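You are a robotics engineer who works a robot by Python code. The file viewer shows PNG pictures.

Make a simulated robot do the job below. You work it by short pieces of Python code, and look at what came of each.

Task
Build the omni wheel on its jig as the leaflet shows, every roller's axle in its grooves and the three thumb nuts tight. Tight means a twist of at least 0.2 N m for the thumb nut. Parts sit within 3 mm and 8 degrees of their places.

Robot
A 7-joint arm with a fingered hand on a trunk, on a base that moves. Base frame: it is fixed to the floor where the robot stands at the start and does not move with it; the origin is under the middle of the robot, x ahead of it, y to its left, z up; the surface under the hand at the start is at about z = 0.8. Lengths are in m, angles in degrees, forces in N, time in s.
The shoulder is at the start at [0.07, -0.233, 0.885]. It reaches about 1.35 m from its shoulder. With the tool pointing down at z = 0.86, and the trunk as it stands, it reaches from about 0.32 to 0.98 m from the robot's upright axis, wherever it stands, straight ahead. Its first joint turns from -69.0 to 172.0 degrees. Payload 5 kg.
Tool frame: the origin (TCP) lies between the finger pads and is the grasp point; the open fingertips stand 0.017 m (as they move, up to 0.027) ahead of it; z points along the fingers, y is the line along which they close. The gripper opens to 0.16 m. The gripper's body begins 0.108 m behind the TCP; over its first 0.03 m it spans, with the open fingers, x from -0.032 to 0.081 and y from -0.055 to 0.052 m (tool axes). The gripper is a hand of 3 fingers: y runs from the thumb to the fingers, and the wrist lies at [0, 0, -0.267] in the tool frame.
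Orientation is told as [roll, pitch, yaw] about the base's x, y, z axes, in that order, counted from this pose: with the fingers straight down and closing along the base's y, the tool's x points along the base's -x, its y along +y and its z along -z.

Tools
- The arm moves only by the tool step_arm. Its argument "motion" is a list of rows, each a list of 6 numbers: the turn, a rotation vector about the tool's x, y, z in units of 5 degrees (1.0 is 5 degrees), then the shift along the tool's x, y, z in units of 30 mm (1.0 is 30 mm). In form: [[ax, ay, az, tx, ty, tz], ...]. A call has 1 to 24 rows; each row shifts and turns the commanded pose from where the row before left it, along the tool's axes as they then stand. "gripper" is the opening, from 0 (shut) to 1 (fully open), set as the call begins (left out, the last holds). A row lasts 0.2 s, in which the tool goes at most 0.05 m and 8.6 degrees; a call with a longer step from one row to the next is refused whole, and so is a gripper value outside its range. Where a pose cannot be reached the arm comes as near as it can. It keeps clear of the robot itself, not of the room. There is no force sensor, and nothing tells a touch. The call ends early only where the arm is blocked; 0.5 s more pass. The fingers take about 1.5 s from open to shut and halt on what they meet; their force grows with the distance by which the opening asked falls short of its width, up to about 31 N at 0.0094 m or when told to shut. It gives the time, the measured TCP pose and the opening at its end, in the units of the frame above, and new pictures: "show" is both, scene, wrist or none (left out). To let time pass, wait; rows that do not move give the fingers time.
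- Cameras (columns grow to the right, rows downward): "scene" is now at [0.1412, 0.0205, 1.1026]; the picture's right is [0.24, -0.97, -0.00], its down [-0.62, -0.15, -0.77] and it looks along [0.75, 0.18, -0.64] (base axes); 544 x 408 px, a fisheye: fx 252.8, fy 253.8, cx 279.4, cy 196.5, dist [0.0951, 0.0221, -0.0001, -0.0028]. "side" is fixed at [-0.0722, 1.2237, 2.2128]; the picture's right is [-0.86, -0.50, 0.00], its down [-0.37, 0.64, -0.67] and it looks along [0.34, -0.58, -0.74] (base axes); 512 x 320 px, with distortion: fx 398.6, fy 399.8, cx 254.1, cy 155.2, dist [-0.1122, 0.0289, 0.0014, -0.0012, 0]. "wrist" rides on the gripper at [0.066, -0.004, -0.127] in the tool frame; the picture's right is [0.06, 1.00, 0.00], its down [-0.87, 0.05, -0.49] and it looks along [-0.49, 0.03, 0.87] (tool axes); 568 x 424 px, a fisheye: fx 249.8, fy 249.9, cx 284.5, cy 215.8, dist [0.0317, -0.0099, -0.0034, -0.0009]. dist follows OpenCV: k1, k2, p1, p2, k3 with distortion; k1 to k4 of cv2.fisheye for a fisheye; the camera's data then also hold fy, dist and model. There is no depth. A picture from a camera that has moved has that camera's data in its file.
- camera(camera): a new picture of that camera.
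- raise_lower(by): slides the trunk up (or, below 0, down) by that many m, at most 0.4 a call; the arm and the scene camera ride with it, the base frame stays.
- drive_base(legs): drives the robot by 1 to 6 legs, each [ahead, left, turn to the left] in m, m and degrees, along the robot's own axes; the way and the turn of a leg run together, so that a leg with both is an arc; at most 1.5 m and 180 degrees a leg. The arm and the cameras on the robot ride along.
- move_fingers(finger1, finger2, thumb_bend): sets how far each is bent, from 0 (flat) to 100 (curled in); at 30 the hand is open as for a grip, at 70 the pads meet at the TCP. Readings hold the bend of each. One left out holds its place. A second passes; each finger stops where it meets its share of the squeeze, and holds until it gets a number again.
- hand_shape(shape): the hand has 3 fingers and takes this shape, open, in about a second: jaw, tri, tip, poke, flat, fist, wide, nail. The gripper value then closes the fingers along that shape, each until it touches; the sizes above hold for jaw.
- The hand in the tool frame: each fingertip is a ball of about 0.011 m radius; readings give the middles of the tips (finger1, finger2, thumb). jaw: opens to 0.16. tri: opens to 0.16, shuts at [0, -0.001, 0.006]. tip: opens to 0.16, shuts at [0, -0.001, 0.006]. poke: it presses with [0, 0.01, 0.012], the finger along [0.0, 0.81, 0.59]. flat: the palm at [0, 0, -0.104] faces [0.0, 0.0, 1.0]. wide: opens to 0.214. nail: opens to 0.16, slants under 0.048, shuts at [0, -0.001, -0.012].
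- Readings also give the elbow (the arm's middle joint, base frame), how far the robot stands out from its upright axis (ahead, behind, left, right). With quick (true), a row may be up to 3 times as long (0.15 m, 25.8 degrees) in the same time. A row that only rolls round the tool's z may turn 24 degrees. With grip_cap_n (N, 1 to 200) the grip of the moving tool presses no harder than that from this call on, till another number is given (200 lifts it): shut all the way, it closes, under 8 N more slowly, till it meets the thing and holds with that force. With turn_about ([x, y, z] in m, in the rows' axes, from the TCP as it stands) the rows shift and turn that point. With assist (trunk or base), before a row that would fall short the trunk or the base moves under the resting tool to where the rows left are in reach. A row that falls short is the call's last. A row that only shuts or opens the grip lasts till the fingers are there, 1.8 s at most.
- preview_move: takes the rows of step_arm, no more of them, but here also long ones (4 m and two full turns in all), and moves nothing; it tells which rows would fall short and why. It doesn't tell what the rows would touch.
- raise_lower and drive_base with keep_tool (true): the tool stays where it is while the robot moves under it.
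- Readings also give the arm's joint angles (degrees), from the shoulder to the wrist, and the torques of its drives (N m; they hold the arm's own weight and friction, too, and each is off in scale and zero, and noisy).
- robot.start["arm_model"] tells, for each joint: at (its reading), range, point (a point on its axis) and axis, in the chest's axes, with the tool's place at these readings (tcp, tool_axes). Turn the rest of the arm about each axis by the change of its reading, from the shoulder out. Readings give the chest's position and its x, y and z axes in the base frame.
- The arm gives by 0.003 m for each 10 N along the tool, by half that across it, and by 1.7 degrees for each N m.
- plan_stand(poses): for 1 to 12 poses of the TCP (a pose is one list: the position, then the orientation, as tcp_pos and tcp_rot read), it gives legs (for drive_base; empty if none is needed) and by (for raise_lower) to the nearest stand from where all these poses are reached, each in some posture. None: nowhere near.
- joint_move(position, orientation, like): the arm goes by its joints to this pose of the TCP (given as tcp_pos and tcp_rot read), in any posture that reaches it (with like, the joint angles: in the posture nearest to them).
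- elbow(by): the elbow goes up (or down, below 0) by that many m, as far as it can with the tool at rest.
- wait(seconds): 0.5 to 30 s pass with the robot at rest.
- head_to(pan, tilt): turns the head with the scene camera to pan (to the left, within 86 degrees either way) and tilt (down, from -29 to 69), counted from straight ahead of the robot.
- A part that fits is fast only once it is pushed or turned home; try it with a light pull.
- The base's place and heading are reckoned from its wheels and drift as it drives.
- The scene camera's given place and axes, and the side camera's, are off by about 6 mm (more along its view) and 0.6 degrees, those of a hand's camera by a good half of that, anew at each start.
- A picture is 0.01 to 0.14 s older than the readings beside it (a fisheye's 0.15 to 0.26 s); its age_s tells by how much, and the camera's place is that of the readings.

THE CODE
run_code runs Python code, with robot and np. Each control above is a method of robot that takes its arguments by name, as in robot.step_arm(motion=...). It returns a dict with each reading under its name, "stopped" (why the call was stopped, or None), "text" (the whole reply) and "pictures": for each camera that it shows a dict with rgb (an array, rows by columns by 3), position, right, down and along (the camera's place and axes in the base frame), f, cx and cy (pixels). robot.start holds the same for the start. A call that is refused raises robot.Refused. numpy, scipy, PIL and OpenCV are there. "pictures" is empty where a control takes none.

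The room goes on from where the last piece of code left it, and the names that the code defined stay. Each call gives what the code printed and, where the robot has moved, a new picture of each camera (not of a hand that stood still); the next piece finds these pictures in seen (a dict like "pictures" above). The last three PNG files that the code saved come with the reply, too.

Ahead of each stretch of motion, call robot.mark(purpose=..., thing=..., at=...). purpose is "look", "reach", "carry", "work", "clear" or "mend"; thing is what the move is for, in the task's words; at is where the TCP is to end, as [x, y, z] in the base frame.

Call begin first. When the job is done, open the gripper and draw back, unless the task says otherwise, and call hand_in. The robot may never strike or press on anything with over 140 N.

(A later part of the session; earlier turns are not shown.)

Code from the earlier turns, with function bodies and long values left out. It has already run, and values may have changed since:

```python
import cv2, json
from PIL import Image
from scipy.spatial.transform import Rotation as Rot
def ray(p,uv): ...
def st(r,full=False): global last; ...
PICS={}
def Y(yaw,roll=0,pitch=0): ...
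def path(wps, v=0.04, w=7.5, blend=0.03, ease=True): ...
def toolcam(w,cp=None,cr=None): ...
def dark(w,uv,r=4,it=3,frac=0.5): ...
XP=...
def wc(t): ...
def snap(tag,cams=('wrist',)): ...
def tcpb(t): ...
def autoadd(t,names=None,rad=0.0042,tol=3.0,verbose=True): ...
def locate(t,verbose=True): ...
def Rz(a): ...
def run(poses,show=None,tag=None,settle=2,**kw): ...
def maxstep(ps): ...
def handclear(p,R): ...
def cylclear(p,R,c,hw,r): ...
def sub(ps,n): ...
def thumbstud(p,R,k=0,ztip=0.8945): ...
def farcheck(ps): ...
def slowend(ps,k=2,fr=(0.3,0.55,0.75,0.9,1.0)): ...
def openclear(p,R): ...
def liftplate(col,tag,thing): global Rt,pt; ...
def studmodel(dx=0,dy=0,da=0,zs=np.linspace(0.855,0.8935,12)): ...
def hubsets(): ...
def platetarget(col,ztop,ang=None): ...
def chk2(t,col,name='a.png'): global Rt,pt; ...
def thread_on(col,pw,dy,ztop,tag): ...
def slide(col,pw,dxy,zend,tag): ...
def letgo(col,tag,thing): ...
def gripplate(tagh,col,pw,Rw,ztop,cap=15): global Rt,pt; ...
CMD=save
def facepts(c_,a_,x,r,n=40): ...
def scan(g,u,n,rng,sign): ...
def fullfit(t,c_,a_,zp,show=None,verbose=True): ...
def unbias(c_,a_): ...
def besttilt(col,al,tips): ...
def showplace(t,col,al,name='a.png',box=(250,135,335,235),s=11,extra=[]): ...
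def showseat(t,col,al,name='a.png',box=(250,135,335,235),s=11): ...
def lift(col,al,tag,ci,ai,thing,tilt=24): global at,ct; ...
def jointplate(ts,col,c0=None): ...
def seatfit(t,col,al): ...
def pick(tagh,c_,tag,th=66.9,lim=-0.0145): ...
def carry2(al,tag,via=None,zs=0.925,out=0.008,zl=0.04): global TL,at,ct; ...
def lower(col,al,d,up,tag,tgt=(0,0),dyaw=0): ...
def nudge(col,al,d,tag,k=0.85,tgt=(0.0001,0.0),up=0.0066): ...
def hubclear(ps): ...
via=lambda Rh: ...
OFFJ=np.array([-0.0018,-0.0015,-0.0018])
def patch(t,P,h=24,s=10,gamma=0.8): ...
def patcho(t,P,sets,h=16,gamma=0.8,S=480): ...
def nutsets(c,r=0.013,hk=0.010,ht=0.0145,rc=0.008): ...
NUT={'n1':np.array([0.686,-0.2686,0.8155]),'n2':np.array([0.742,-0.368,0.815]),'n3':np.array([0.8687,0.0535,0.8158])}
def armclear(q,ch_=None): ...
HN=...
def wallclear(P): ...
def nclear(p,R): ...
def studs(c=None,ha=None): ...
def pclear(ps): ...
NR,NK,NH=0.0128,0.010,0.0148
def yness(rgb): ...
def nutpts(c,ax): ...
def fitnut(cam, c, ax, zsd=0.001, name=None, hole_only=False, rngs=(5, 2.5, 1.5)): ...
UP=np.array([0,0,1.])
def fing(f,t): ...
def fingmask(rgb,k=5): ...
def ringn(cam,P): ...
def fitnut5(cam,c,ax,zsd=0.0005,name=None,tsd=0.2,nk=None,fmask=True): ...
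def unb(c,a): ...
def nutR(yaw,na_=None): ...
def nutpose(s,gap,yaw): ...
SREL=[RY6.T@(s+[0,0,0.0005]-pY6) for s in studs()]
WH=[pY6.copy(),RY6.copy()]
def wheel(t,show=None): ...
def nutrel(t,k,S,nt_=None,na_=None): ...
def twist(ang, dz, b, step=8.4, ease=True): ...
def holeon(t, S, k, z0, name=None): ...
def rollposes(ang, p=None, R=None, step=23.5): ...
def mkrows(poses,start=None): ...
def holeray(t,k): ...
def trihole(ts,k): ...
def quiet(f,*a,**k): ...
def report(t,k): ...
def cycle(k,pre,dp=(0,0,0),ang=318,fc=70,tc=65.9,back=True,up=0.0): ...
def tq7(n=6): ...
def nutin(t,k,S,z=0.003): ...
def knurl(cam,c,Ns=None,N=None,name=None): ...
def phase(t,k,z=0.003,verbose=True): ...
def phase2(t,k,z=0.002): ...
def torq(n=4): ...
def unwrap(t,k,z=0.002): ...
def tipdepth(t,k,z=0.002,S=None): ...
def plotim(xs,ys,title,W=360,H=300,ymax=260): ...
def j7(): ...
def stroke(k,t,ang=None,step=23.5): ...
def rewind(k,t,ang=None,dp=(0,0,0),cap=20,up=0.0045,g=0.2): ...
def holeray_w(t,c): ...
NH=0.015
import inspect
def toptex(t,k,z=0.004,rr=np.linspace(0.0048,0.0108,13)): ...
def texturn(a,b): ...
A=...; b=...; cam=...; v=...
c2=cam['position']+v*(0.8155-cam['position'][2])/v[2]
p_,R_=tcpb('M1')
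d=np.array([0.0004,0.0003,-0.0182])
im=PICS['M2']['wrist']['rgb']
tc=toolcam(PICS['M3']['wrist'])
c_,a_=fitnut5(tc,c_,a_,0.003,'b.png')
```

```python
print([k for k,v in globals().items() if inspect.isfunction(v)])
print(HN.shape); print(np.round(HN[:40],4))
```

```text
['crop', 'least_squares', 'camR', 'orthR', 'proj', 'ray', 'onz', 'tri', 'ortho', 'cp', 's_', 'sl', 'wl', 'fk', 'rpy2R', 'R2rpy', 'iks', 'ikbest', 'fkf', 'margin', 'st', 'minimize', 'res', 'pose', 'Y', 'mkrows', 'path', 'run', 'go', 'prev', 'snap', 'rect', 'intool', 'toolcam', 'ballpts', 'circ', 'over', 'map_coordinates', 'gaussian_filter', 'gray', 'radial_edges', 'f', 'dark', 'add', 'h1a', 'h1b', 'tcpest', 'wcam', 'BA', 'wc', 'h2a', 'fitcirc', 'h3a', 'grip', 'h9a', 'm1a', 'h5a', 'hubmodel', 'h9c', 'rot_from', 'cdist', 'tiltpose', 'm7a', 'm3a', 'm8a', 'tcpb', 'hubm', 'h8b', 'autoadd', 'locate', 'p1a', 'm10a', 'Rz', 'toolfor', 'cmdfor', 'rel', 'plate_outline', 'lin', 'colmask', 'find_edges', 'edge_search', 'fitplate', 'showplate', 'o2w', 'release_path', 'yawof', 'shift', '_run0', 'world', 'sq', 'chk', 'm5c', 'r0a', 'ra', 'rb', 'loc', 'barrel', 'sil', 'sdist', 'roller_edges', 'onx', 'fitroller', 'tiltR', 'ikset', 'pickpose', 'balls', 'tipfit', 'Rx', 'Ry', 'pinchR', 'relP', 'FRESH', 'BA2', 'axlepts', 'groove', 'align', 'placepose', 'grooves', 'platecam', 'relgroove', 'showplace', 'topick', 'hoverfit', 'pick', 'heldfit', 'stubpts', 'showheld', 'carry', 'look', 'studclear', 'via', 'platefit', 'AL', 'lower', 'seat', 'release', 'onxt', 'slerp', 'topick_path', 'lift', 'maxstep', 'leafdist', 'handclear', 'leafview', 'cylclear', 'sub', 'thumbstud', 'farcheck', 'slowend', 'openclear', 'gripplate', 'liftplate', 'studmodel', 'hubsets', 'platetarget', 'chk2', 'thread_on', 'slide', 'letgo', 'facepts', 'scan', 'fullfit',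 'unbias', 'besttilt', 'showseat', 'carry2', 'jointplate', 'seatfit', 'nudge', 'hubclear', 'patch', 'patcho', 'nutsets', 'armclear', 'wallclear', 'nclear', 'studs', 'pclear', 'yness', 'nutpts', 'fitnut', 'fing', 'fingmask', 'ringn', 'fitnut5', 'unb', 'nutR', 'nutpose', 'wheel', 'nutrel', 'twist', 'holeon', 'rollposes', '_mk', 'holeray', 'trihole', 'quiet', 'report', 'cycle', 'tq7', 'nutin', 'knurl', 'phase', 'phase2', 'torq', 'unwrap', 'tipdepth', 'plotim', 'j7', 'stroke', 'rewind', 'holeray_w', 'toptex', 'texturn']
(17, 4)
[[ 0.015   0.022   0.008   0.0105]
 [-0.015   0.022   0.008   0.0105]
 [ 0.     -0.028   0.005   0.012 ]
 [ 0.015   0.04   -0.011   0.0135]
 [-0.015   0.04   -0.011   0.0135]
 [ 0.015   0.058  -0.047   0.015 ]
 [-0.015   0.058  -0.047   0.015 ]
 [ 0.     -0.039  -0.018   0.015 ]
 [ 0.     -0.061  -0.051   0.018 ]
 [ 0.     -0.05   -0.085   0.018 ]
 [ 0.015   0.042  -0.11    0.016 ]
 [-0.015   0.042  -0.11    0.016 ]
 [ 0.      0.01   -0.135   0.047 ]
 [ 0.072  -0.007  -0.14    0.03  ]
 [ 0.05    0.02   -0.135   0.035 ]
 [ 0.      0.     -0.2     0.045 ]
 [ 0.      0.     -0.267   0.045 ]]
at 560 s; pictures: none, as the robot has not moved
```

```python
def fcaps(yf,yt):
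    o=[]
    for s in np.linspace(0,1,9):
        for x in (0.015,-0.015): o.append([x,yf+0.019*s,0.006-0.018*s,0.011+0.0025*s])
        o.append([0,yt-0.012*s,0.005-0.022*s,0.0115+0.0035*s])
    return np.array(o)
def nbclear(k,others,yaw,h,yf,yt,dxy=(0,0)):
    S=[np.r_[(Rz(-38)@s)[:2],0] for s in SREL]; C=fcaps(yf,yt); P=C[:,:3]@Y(yaw).T+S[k]+[dxy[0],dxy[1],h]; d=[]
    for j in others:
        dr=np.maximum(np.linalg.norm((P-S[j])[:,:2],axis=1)-NR,0); dz=np.maximum(P[:,2]-0.015,0); d.append((np.hypot(dr,dz)-C[:,3]).min())
    return min(d)*1e3
for k,oth in ((2,[0]),(1,[0]),(1,[0,2]),(2,[0,1])):
    print('stud',k,oth)
    for nm,h,yf,yt in (('closed 20.5',0.0205,0.013,-0.022),('closed 22',0.022,0.013,-0.022),('half 22',0.022,0.021,-0.026),('open 22',0.022,0.0265,-0.028),('open 27',0.027,0.0265,-0.028),('open 30',0.030,0.0265,-0.028)):
        v=[nbclear(k,oth,y,h,yf,yt) for y in range(-90,270,5)]
        print('  ',nm,'min',round(min(v),1),' ends:',[(y,round(nbclear(k,oth,y,h,yf,yt),1)) for y in (255,245,235,225,-60,-70,-80)])
```

```text
stud 2 [0]
   closed 20.5 min 2.5  ends: [(255, np.float64(2.8)), (245, np.float64(4.2)), (235, np.float64(6.6)), (225, np.float64(9.4)), (-60, np.float64(5.6)), (-70, np.float64(7.0)), (-80, np.float64(4.4))]
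   closed 22 min 3.6  ends: [(255, np.float64(3.9)), (245, np.float64(5.0)), (235, np.float64(7.2)), (225, np.float64(9.8)), (-60, np.float64(6.7)), (-70, np.float64(8.2)), (-80, np.float64(5.6))]
   half 22 min -1.0  ends: [(255, np.float64(-0.2)), (245, np.float64(2.2)), (235, np.float64(5.7)), (225, np.float64(9.6)), (-60, np.float64(2.0)), (-70, np.float64(3.5)), (-80, np.float64(0.7))]
   open 22 min -4.2  ends: [(255, np.float64(-2.7)), (245, np.float64(0.8)), (235, np.float64(5.4)), (225, np.float64(10.2)), (-60, np.float64(-1.3)), (-70, np.float64(0.5)), (-80, np.float64(-2.7))]
   open 27 min -0.5  ends: [(255, np.float64(0.4)), (245, np.float64(2.8)), (235, np.float64(6.5)), (225, np.float64(11.0)), (-60, np.float64(2.5)), (-70, np.float64(4.2)), (-80, np.float64(1.2))]
   open 30 min 1.8  ends: [(255, np.float64(2.3)), (245, np.float64(4.3)), (235, np.float64(7.7)), (225, np.float64(12.0)), (-60, np.float64(4.8)), (-70, np.float64(6.3)), (-80, np.float64(3.6))]
stud 1 [0]
   closed 20.5 min 2.3  ends: [(255, np.float64(2.8)), (245, np.float64(4.3)), (235, np.float64(6.9)), (225, np.float64(5.4)), (-60, np.float64(9.1)), (-70, np.float64(6.3)), (-80, np.float64(3.9))]
   closed 22 min 3.4  ends: [(255, np.float64(3.9)), (245, np.float64(5.4)), (235, np.float64(8.1)), (225, np.float64(6.5)), (-60, np.float64(9.4)), (-70, np.float64(6.8)), (-80, np.float64(4.8))]
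   half 22 min -1.2  ends: [(255, np.float64(-0.9)), (245, np.float64(0.6)), (235, np.float64(3.5)), (225, np.float64(1.7)), (-60, np.float64(9.3)), (-70, np.float64(5.4)), (-80, np.float64(1.9))]
   open 22 min -4.4  ends: [(255, np.float64(-4.3)), (245, np.float64(-2.7)), (235, np.float64(0.5)), (225, np.float64(-1.6)), (-60, np.float64(9.8)), (-70, np.float64(5.0)), (-80, np.float64(0.5))]
   open 27 min -0.6  ends: [(255, np.float64(-0.4)), (245, np.float64(1.1)), (235, np.float64(4.1)), (225, np.float64(2.2)), (-60, np.float64(10.7)), (-70, np.float64(6.1)), (-80, np.float64(2.5))]
   open 30 min 1.6  ends: [(255, np.float64(2.0)), (245, np.float64(3.5)), (235, np.float64(6.3)), (225, np.float64(4.6)), (-60, np.float64(11.7)), (-70, np.float64(7.4)), (-80, np.float64(4.1))]
stud 1 [0, 2]
   closed 20.5 min 2.2  ends: [(255, np.float64(2.8)), (245, np.float64(4.3)), (235, np.float64(6.9)), (225, np.float64(5.0)), (-60, np.float64(9.1)), (-70, np.float64(6.3)), (-80, np.float64(3.9))]
   closed 22 min 3.3  ends: [(255, np.float64(3.9)), (245, np.float64(5.4)), (235, np.float64(8.1)), (225, np.float64(5.7)), (-60, np.float64(9.4)), (-70, np.float64(6.8)), (-80, np.float64(4.8))]
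   half 22 min -1.3  ends: [(255, np.float64(-0.9)), (245, np.float64(0.6)), (235, np.float64(3.5)), (225, np.float64(1.7)), (-60, np.float64(9.3)), (-70, np.float64(5.4)), (-80, np.float64(1.9))]
   open 22 min -4.5  ends: [(255, np.float64(-4.3)), (245, np.float64(-2.7)), (235, np.float64(0.5)), (225, np.float64(-1.6)), (-60, np.float64(9.8)), (-70, np.float64(5.0)), (-80, np.float64(0.5))]
   open 27 min -0.7  ends: [(255, np.float64(-0.4)), (245, np.float64(1.1)), (235, np.float64(4.1)), (225, np.float64(2.2)), (-60, np.float64(10.7)), (-70, np.float64(6.1)), (-80, np.float64(2.5))]
   open 30 min 1.6  ends: [(255, np.float64(2.0)), (245, np.float64(3.5)), (235, np.float64(6.3)), (225, np.float64(4.6)), (-60, np.float64(11.7)), (-70, np.float64(7.4)), (-80, np.float64(4.1))]
stud 2 [0, 1]
   closed 20.5 min 2.2  ends: [(255, np.float64(2.8)), (245, np.float64(4.2)), (235, np.float64(6.6)), (225, np.float64(9.4)), (-60, np.float64(4.9)), (-70, np.float64(7.0)), (-80, np.float64(4.4))]
   closed 22 min 3.3  ends: [(255, np.float64(3.9)), (245, np.float64(5.0)), (235, np.float64(7.2)), (225, np.float64(9.8)), (-60, np.float64(5.7)), (-70, np.float64(8.0)), (-80, np.float64(5.6))]
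   half 22 min -1.3  ends: [(255, np.float64(-0.2)), (245, np.float64(2.2)), (235, np.float64(5.7)), (225, np.float64(9.6)), (-60, np.float64(2.0)), (-70, np.float64(3.5)), (-80, np.float64(0.7))]
   open 22 min -4.5  ends: [(255, np.float64(-2.7)), (245, np.float64(0.8)), (235, np.float64(5.4)), (225, np.float64(10.2)), (-60, np.float64(-1.3)), (-70, np.float64(0.5)), (-80, np.float64(-2.7))]
   open 27 min -0.7  ends: [(255, np.float64(0.4)), (245, np.float64(2.8)), (235, np.float64(6.5)), (225, np.float64(11.0)), (-60, np.float64(2.5)), (-70, np.float64(4.2)), (-80, np.float64(1.2))]
   open 30 min 1.6  ends: [(255, np.float64(2.3)), (245, np.float64(4.3)), (235, np.float64(7.7)), (225, np.float64(12.0)), (-60, np.float64(4.8)), (-70, np.float64(6.3)), (-80, np.float64(3.6))]
at 560 s; pictures: none, as the robot has not moved
```

```python
NT=np.array([-0.0005,0.0001,0.0056]); NA=np.array([0.005,-0.018,-1.]); NA/=np.linalg.norm(NA)
WH[0]=np.array([0.5004,0.1254,0.8833]); WH[1]=Rz(-39.2); S=[WH[0]+WH[1]@s for s in SREL]; print(S)
YS=238
pt=S[2]+[0,0,0.006+NH]-Y(YS)@NT-OFFJ
wps=[(np.array([0.635,-0.322,0.885]),Y(55)),(np.array([0.52,-0.25,0.925]),Y(110)),(np.array([0.48,-0.08,0.945]),Y(170)),(pt+[0,-0.004,0.022],Y(YS-4)),(pt,Y(YS))]
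ps=path(wps,v=0.035,w=8.2,blend=0.04); print(len(ps),maxstep(ps),pclear(ps)); print(np.round([p for p,R in ps[-6:]],3))
r=robot.preview_move(motion=mkrows(sub(ps,12))); print(r['text'][:400])
```

```text
[array([0.5295, 0.121 , 0.8942]), array([0.4886, 0.1534, 0.8942]), array([0.4807, 0.1021, 0.8942])]
26 [ 8.  25.3] [61, 70, 77, 80, 81, 74, 64, 61, 65, 72, 84, 95, 107, 118, 127, 135, 139, 140, 140, 140, 139, 138, 138, 139, 137, 130]
[[0.481 0.014 0.945]
 [0.482 0.036 0.945]
 [0.482 0.059 0.945]
 [0.482 0.081 0.945]
 [0.483 0.101 0.939]
 [0.483 0.104 0.923]]
every row is in reach
fingertips at the last pose, as now bent (base frame): [[0.5, 0.107, 0.914], [0.485, 0.082, 0.914], [0.463, 0.113, 0.916]]
at 560 s; pictures: scene, wrist, side
```

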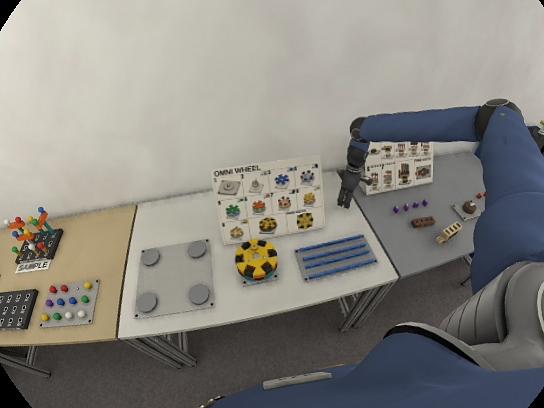

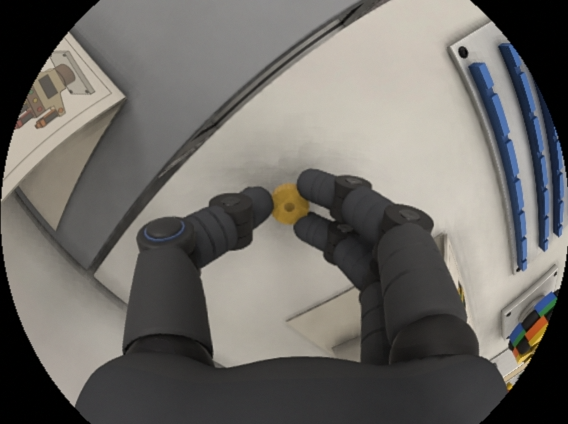

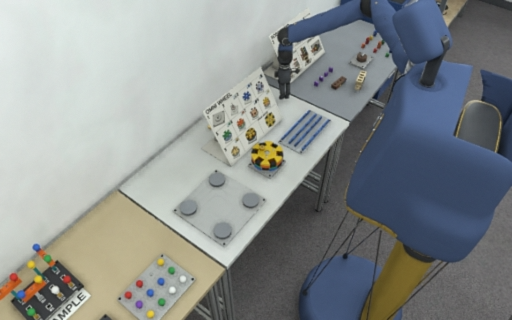

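```python
wps=[(np.array([0.635,-0.322,0.885]),Y(55)),(np.array([0.52,-0.25,0.925]),Y(108)),(np.array([0.48,-0.06,0.945]),Y(172)),(pt+[0,-0.006,0.021],Y(YS-14)),(pt+[0,0,0.012],Y(YS-7))]
ps=path(wps,v=0.035,w=8.35,blend=0.04); print(len(ps),maxstep(ps),min(pclear(ps))); assert len(ps)<=24
robot.mark(purpose='carry',thing='thumb nut 2',at=[0.4807,0.1021,0.908])
run(ps); run(path([(pt,Y(YS))],v=0.006,w=4),tag='M4',settle=1)
S=wheel('M4','a.png'); tc=toolcam(PICS['M4']['wrist']); c_,a_=fitnut5(tc,c_,a_,0.003,None); c_,a_=fitnut5(tc,c_,a_,0.003,'b.png'); print(unb(c_,a_),last['fingertips']); nutrel('M4',2,S)
```

```text
24 [ 8.3 26.2] 61
t 565.5 pos [0.4812, 0.102, 0.9339] rot [0.3, 0.3, -129.0] w 0.0227 stopped None q [101.2, 32.4, -123.0, 124.3, -62.4, -7.3, -143.6]
   err mm [-1.4 -2.  -0.7] deg [ 0.04 -0.42 -0.  ]
t 566.8 pos [0.4811, 0.1012, 0.9203] rot [0.2, -0.2, -121.8] w 0.0227 stopped None q [100.3, 31.8, -123.8, 123.5, -61.8, -7.9, -151.2]
   err mm [-1.5 -2.8 -2.3] deg [-0.28 -0.06  0.2 ]
M4 tcp est [0.4802 0.1017 0.921 ] minus cmd mm [-2.5 -2.4 -1.6] deg [-0.3  -0.02  0.24]
yellow p [0.5    0.1262 0.8825] rpy [  0.     0.   -37.79] n 116 med px 0.17 sd [0.04 0.04 0.11 1.35] 
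nut5 [-1.94 -0.32  8.26] tilt deg [2.4 0.2] n 15 17 24 med 0.13
nut5 [-1.91 -0.33  8.2 ] tilt deg [2.4 0.2] n 15 17 24 med 0.14
(array([-0.0009, -0.0004,  0.0063]), array([ 0.0268,  0.0093, -0.9996])) [[0.0147, 0.0125, 0.0066], [-0.0147, 0.0125, 0.0066], [-0.0002, -0.022, 0.0052]]
M4 nut bottom - stud tip mm [-0.5  -1.27  6.84] tilt [-0.7  1.1] tcp-cmd [-2.4 -2.1 -1.8] tq [41.74, -0.58, 19.25, 0.19, 0.26, 0.03, 0.14]
at 567 s; pictures: scene, wrist, side, a.png, b.png
```

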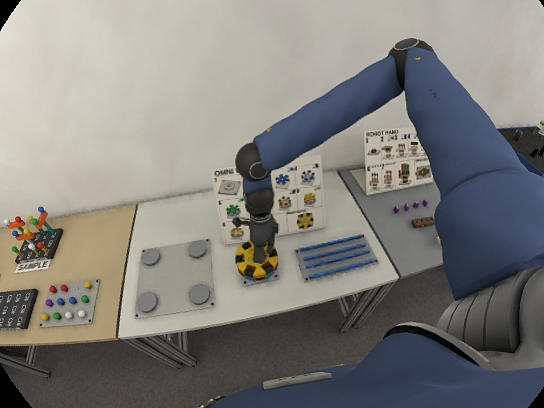

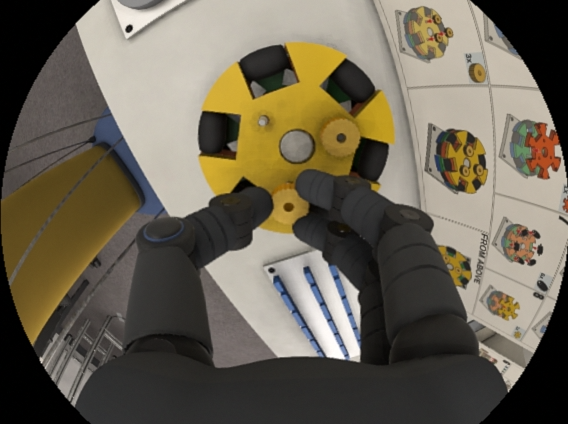

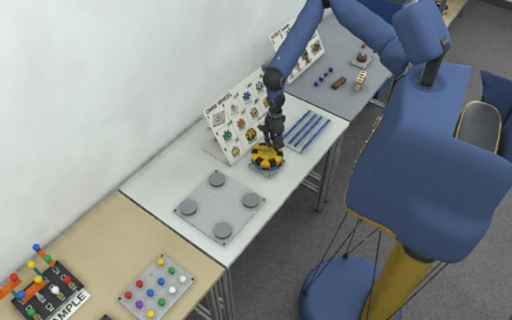

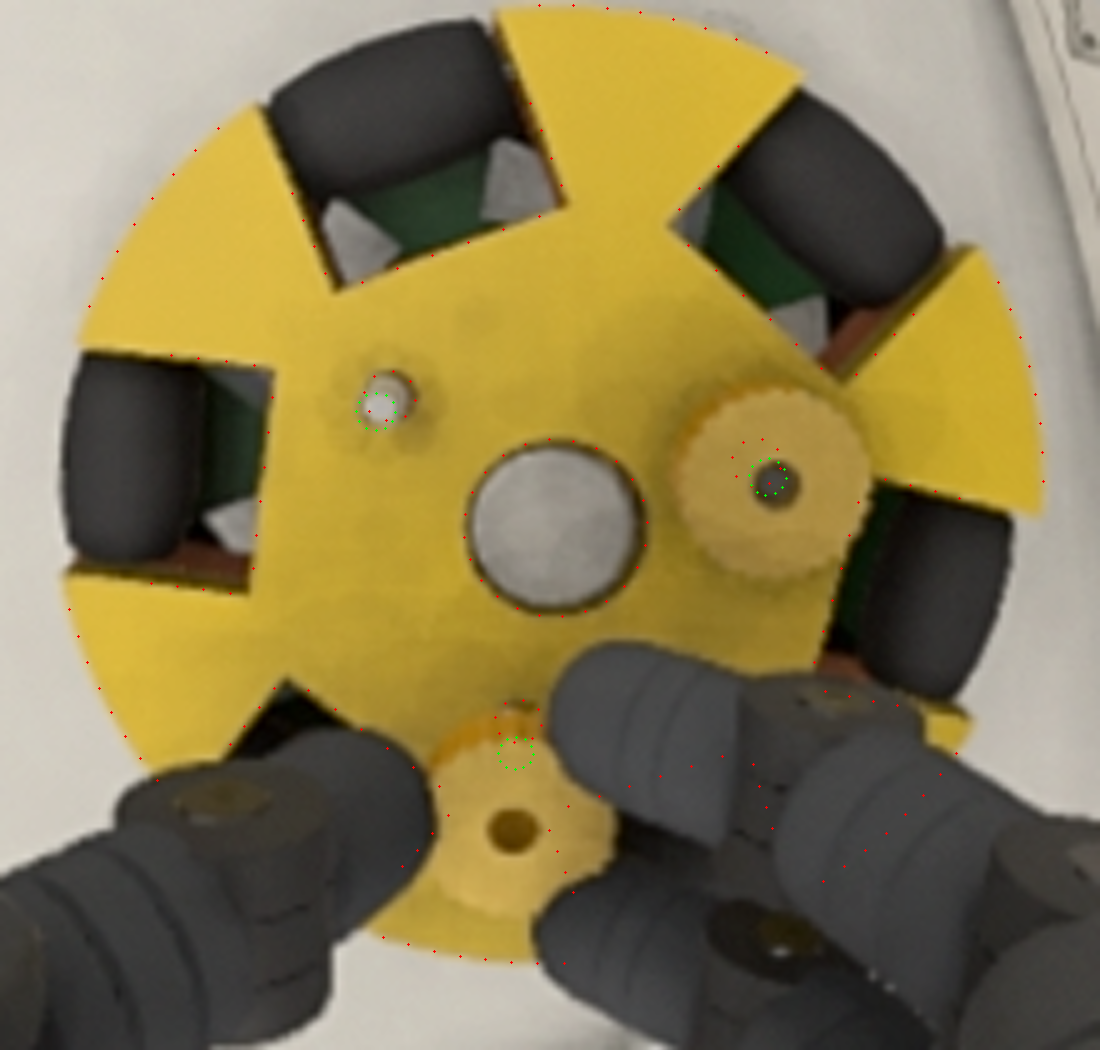

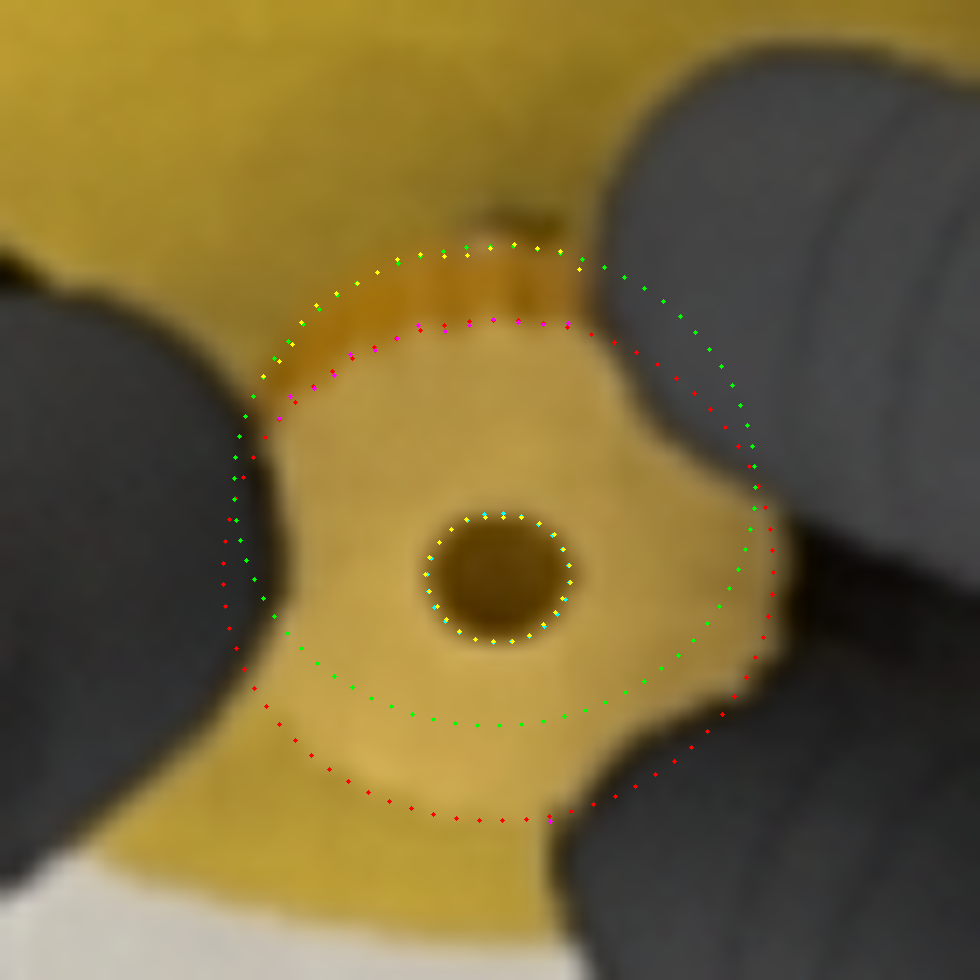

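```python
NT=np.array([-0.0005,-0.0003,0.0055]); NA=np.array([0.012,-0.003,-1.]); NA/=np.linalg.norm(NA)
d,ax=nutrel('M4',2,S); p0=CMD[0].copy(); p1=p0-[d[0],d[1],0.003]; p2=p0-[d[0],d[1],d[2]+0.0035]
ps=[(p1,CMD[1]),(p1-[0,0,0.0015],CMD[1])]+[(p1-[0,0,0.0015]+(p2-p1+[0,0,0.0015])*f,CMD[1]) for f in (0.25,0.5,0.75,1.0)]
run(ps,tag='M5',settle=1); S=wheel('M5'); nutrel('M5',2,S)
tc=toolcam(PICS['M5']['wrist']); c5,a5=fitnut5(tc,c_,a_,0.003,None); c5,a5=fitnut5(tc,c5,a5,0.003,'b.png'); print(unb(c5,a5),last['fingertips']); holeon('M5',S,2,0.0115,'a.png')
```

```text
M4 nut bottom - stud tip mm [-1.09 -1.03  6.94] tilt [0.2 1. ] tcp-cmd [-2.4 -2.1 -1.8] tq [41.74, -0.58, 19.25, 0.19, 0.26, 0.03, 0.14]
t 568.7 pos [0.4822, 0.1033, 0.9114] rot [0.2, -0.2, -121.8] w 0.0238 stopped None q [99.4, 31.6, -124.0, 122.7, -61.5, -8.5, -151.6]
   err mm [-1.5 -1.8 -0.8] deg [-0.28 -0.06  0.2 ]
M5 tcp est [0.4818 0.1027 0.912 ] minus cmd mm [-1.9 -2.3 -0.2] deg [-0.25 -0.08  0.17]
yellow p [0.5007 0.1256 0.883 ] rpy [  0.     0.   -38.05] n 104 med px 0.14 sd [0.04 0.04 0.11 1.24] 
M5 nut bottom - stud tip mm [ 0.31  0.23 -2.55] tilt [0.1 0.9] tcp-cmd [-1.5 -2.4 -0.4] tq [41.48, -0.31, 19.31, -0.7, 0.21, -0.07, 0.29]
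nut5 [ 0.32 -1.55  8.87] tilt deg [14.9 -4.4] n 22 16 24 med 0.17
nut5 [ 0.02 -1.56  9.63] tilt deg [16.8 -9.6] n 23 14 24 med 0.2
(array([ 0.001 , -0.0016,  0.0077]), array([ 0.279 , -0.1617, -0.9466])) [[0.0147, 0.0144, 0.0077], [-0.0156, 0.0095, 0.0051], [0.0006, -0.0218, 0.0061]]
M5 nut top over stud tip 6.03 over cover 16.96 sideways -1.12 n 24
at 569 s; pictures: scene, wrist, side, b.png, a.png
```

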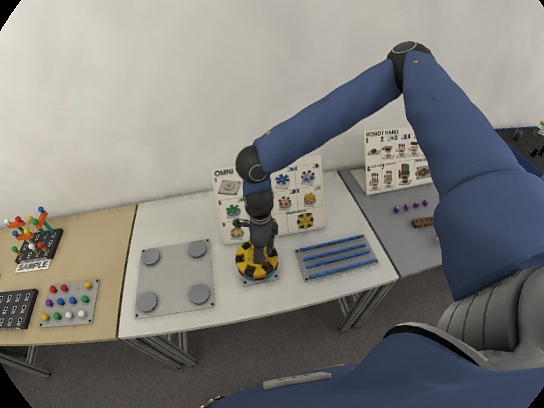

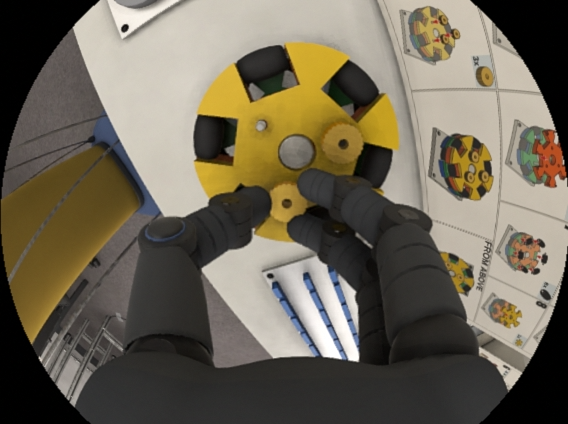

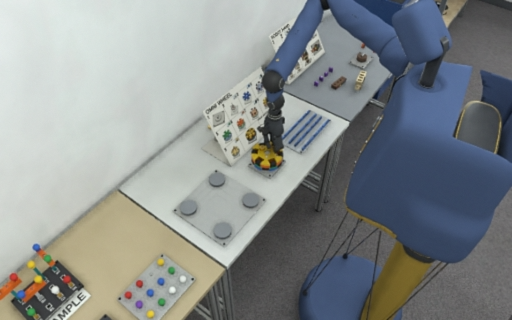

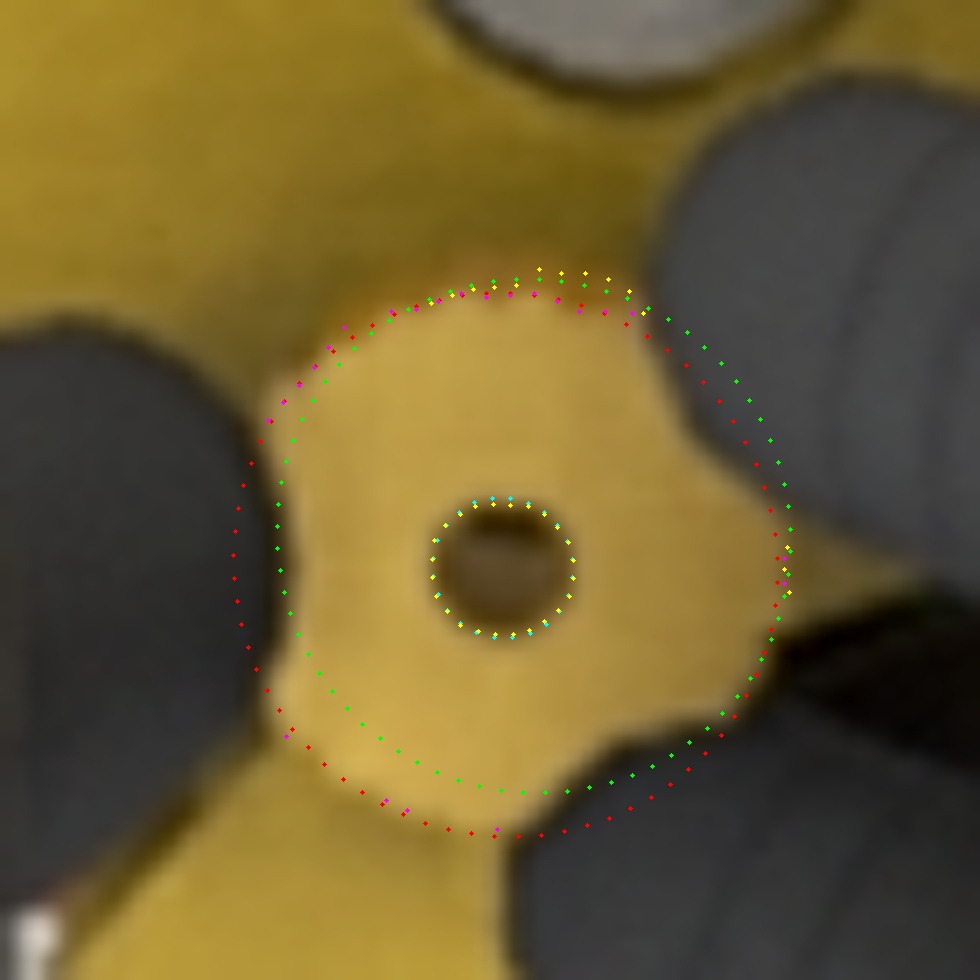

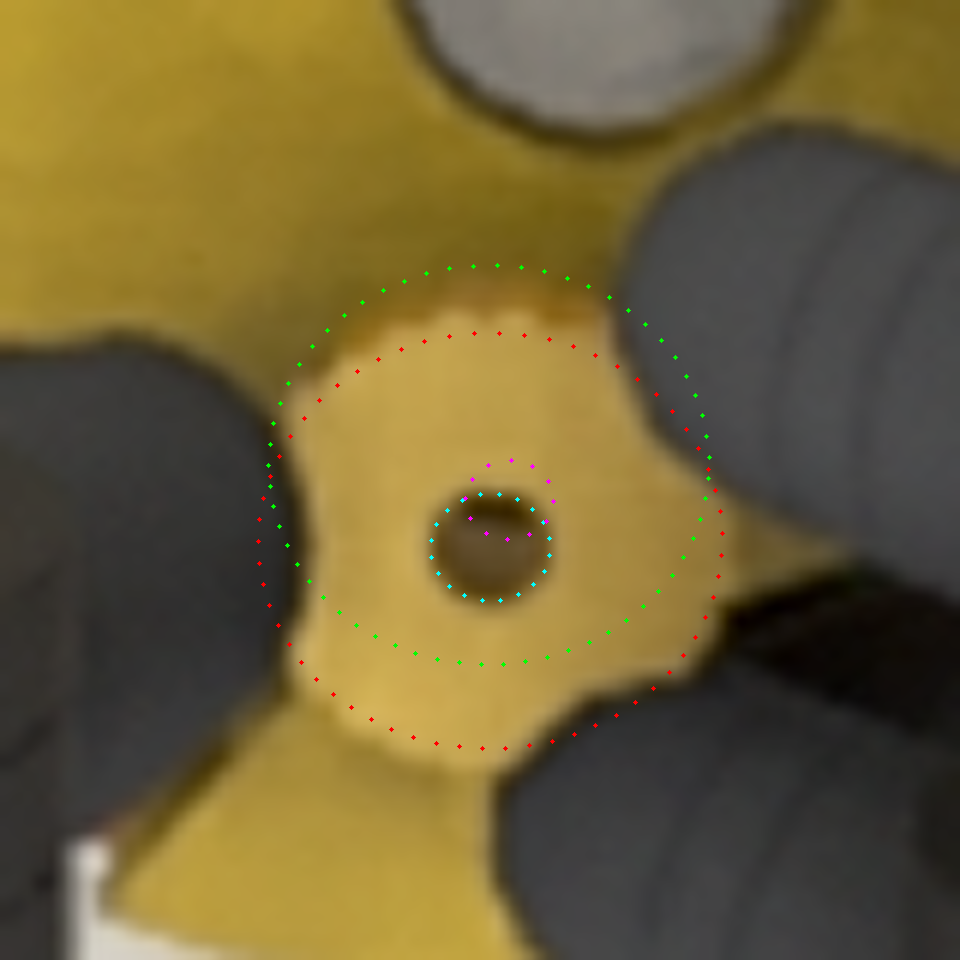

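```python
p_,R_=tcpb('M5'); stt=R_.T@(S[2]-p_); print('stud tip in tool',np.round(stt*1e3,2))
def enh(t,box=(255,170,325,240),s=12):
    x0,y0,x1,y1=box; f=PICS[t]['wrist']['rgb'][y0:y1,x0:x1].astype(float)
    a=cv2.resize(np.clip((f-30)*1.45,0,255).astype(np.uint8),None,fx=s,fy=s,interpolation=cv2.INTER_CUBIC)
    rg=(f[...,0]-f[...,1])/(f[...,0]+20); b=cv2.resize(np.clip((rg-0.05)*1000,0,255).astype(np.uint8),None,fx=s,fy=s,interpolation=cv2.INTER_CUBIC)
    return np.hstack([a,np.dstack([b]*3)])
Image.fromarray(np.vstack([enh('M4',s=9),enh('M5',s=9)])).save('a.png')
tc=toolcam(PICS['M5']['wrist'])
for a0 in ([0.12,-0.05,-1],[0.19,-0.07,-1],[0.25,-0.1,-1]):
    a0=np.array(a0,float); a0/=np.linalg.norm(a0); c5,a5=fitnut5(tc,[0.0012,-0.0016,0.007],a0,0.001,None,tsd=0.03)
```

```text
stud tip in tool [-1.04 -0.39 17.95]
nut5 [ 0.74 -1.57  7.96] tilt deg [14.6 -4.5] n 22 16 24 med 0.23
nut5 [ 0.29 -1.54  8.98] tilt deg [14.8 -8.3] n 24 13 24 med 0.23
nut5 [ 0.42 -1.56  8.73] tilt deg [14.9 -9.1] n 24 12 24 med 0.21
at 569 s; pictures: a.png
```

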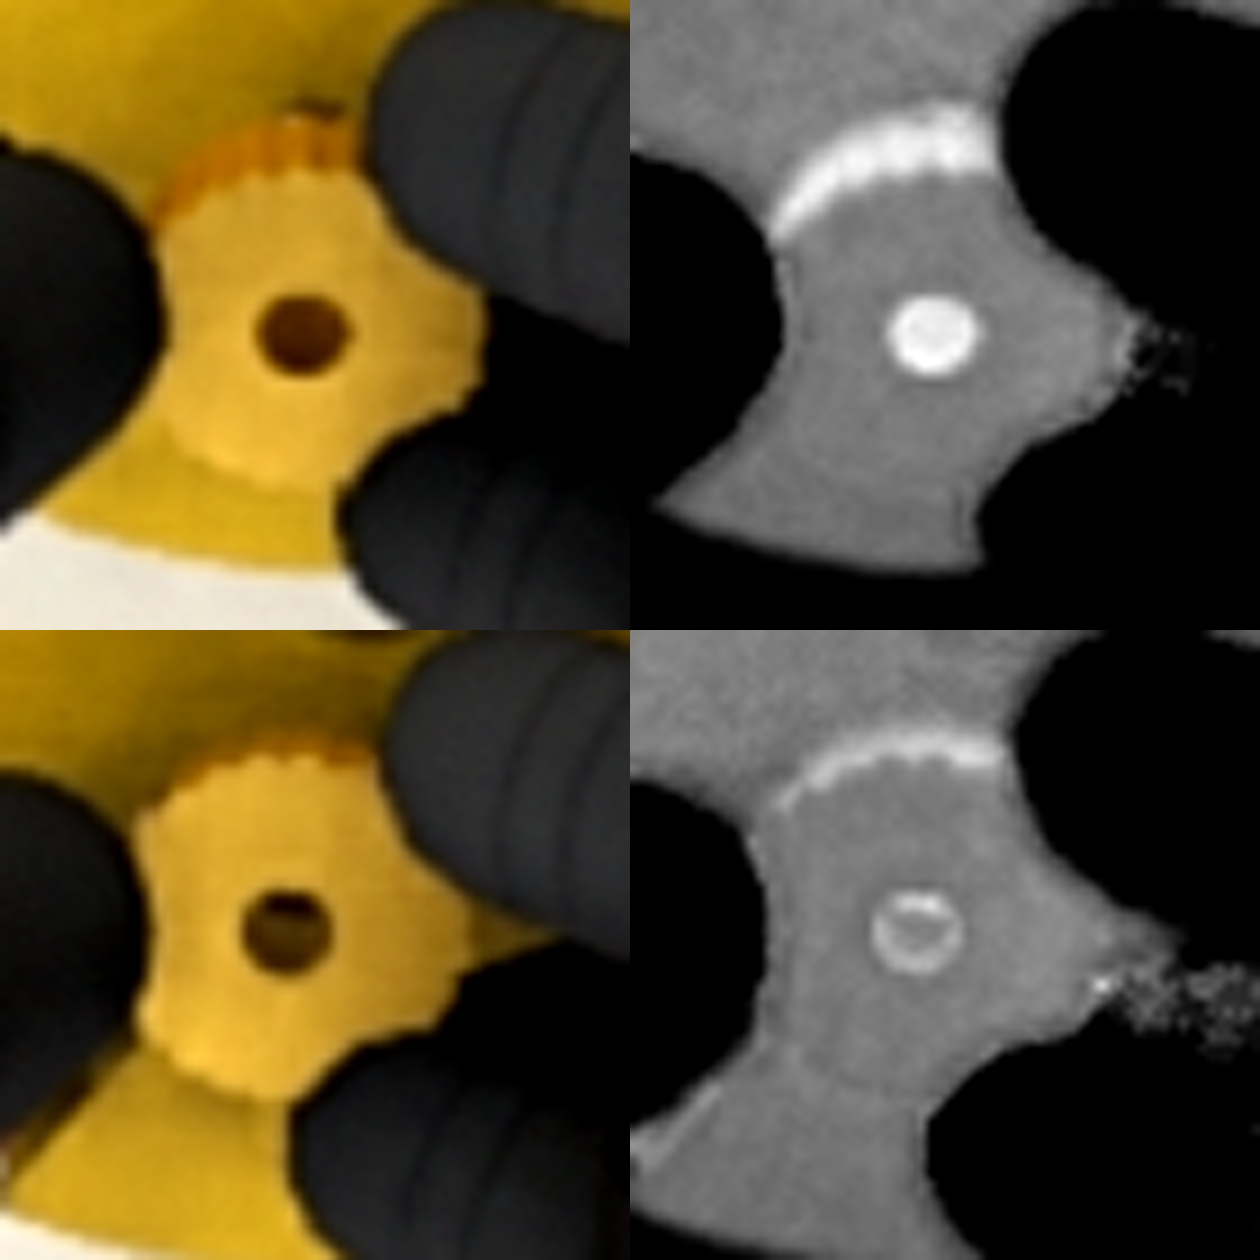

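```python
robot.mark(purpose='mend',thing='thumb nut 2: set it upright on its stud',at=[0.479,0.099,0.912])
a=np.array([0.225,-0.06,-0.97]); a/=np.linalg.norm(a); p_,R_=tcpb('M5')
rv=Rot.align_vectors([UP],[R_@a])[0].as_rotvec(); print(np.degrees(rv))
piv=CMD[0]+CMD[1]@stt; p0,R0=CMD[0].copy(),CMD[1].copy(); tr=-0.35*0.015*(R_@a)*[1,1,0]
def lean(f):
    Q=Rot.from_rotvec(rv*0.65*f).as_matrix(); return (piv+Q@(p0-piv)+tr*f,Q@R0)
ps=[lean(f) for f in (0.15,0.4,0.65,0.88,1.0)]; print(maxstep(ps),pclear(ps),ps[-1][0]-p0)
run(ps,tag='M6',settle=1); S=wheel('M6'); p_,R_=tcpb('M6'); print('stud tip in tool',np.round(R_.T@(S[2]-p_)*1e3,2),last['fingertips'])
tc=toolcam(PICS['M6']['wrist']); c6,a6=fitnut5(tc,[0.0008,-0.001,0.007],[0.17,-0.05,-0.98],0.001,None); c6,a6=fitnut5(tc,c6,a6,0.001,'b.png'); print('world tilt',np.degrees((R_@a6)[:2]),'top-stud',(p_+R_@c6-S[2])*1e3)
Image.fromarray(np.vstack([enh('M5',s=9),enh('M6',s=9)])).save('a.png')
```

```text
[13.1617 -3.83    0.    ]
[2.2 1. ] [124, 124, 124, 125, 125] [-0.0011 -0.0039 -0.0001]
t 570.1 pos [0.4809, 0.0978, 0.9101] rot [-2.2, 8.4, -122.0] w 0.0218 stopped None q [97.9, 39.2, -123.2, 125.1, -54.5, -12.0, -158.4]
   err mm [-1.7 -3.4 -2. ] deg [-0.27 -0.11  0.15]
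M6 tcp est [0.4818 0.0989 0.9099] minus cmd mm [-0.8 -2.3 -2.2] deg [-0.29 -0.09  0.14]
yellow p [0.5003 0.1247 0.883 ] rpy [  0.   0. -38.] n 108 med px 0.11 sd [0.04 0.04 0.1  1.23] 
stud tip in tool [-0.07 -0.71 16.97] [[0.0149, 0.0135, 0.0059], [-0.0152, 0.0097, 0.0049], [0.0007, -0.0212, 0.0053]]
nut5 [ 7.5  -1.36 -6.14] tilt deg [18.2 -3.3] n 13 7 24 med 0.08
nut5 [ 7.43 -1.35 -6.02] tilt deg [19.3 -1.9] n 12 7 24 med 0.07
world tilt [6.1552 9.4239] top-stud [ 2.3762  3.3256 23.8435]
at 570 s; pictures: scene, wrist, side, b.png, a.png
```

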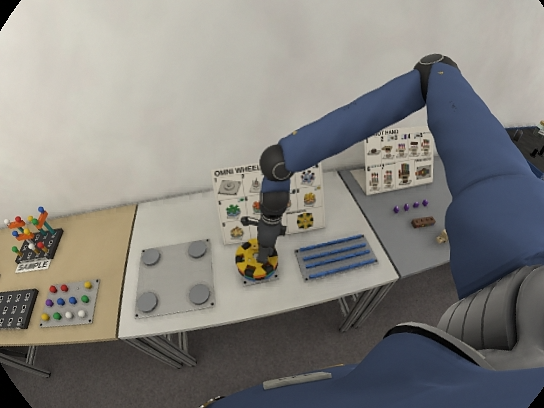

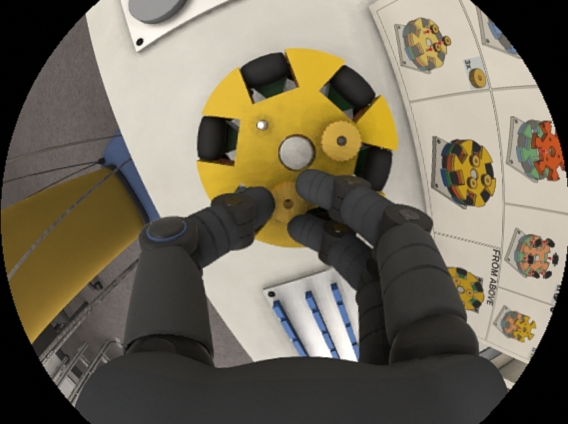

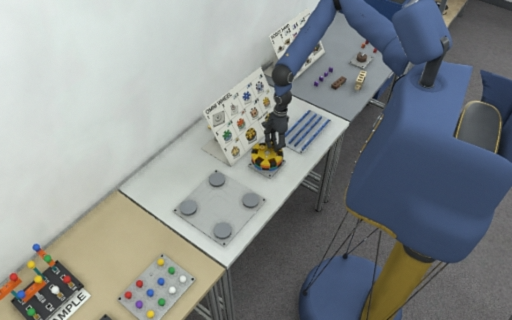

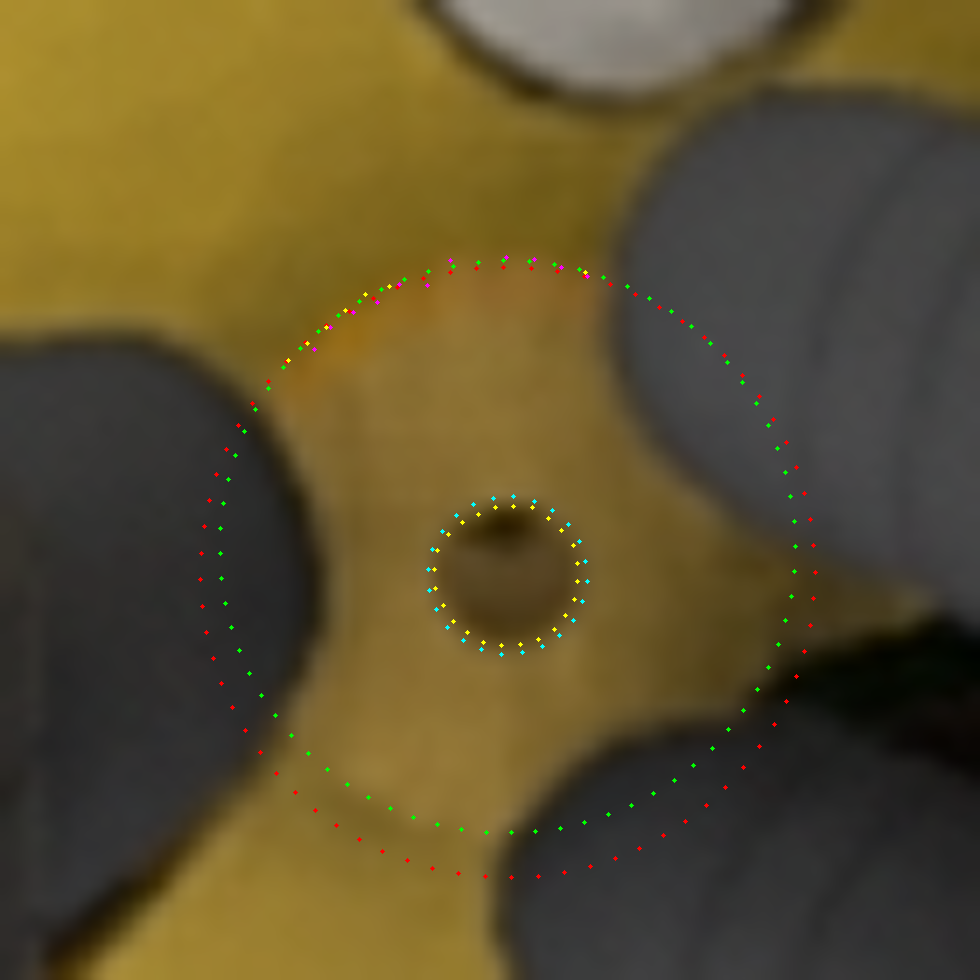

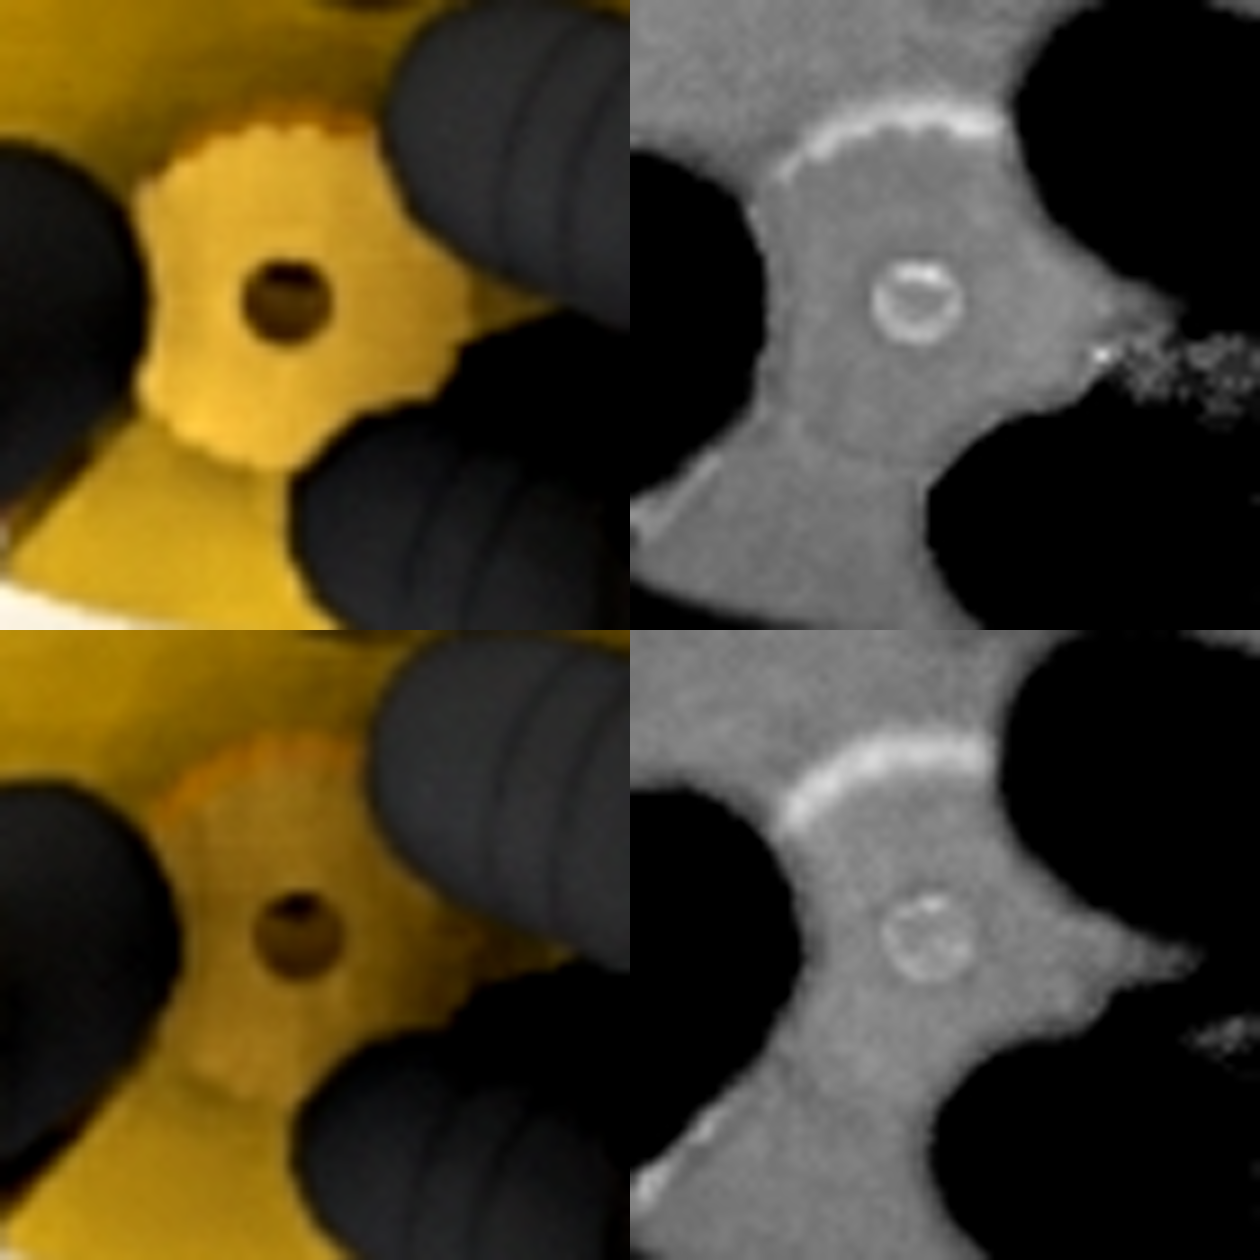

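```python
h=holeon('M6',S,2,0.010,'a.png'); report('M6',2)
p_,R_=tcpb('M6'); print('top in tool',R_.T@(S[2]+[0,0,h]-p_))
for f in last['fingertips']: print(np.round((p_+R_@np.array(f)-S[2])*1e3,1))
```

```text
M6 nut top over stud tip 11.32 over cover 22.25 sideways 0.29 n 24
   M6 wheel [0.5003 0.1247 0.883 ] -38.0 tcp-stud [-0.11 -2.75] over cover 27.7 yaw err 0.13 w 0.0218 [69.0, 70.0, 67.0] J7 -158.4 tq7 0.42
top in tool [ 0.0016 -0.0011  0.0058]
[19.4  3.5 12.6]
[  0.4 -19.9   9.3]
[-17.5   9.7  12.4]
at 570 s; pictures: a.png
```

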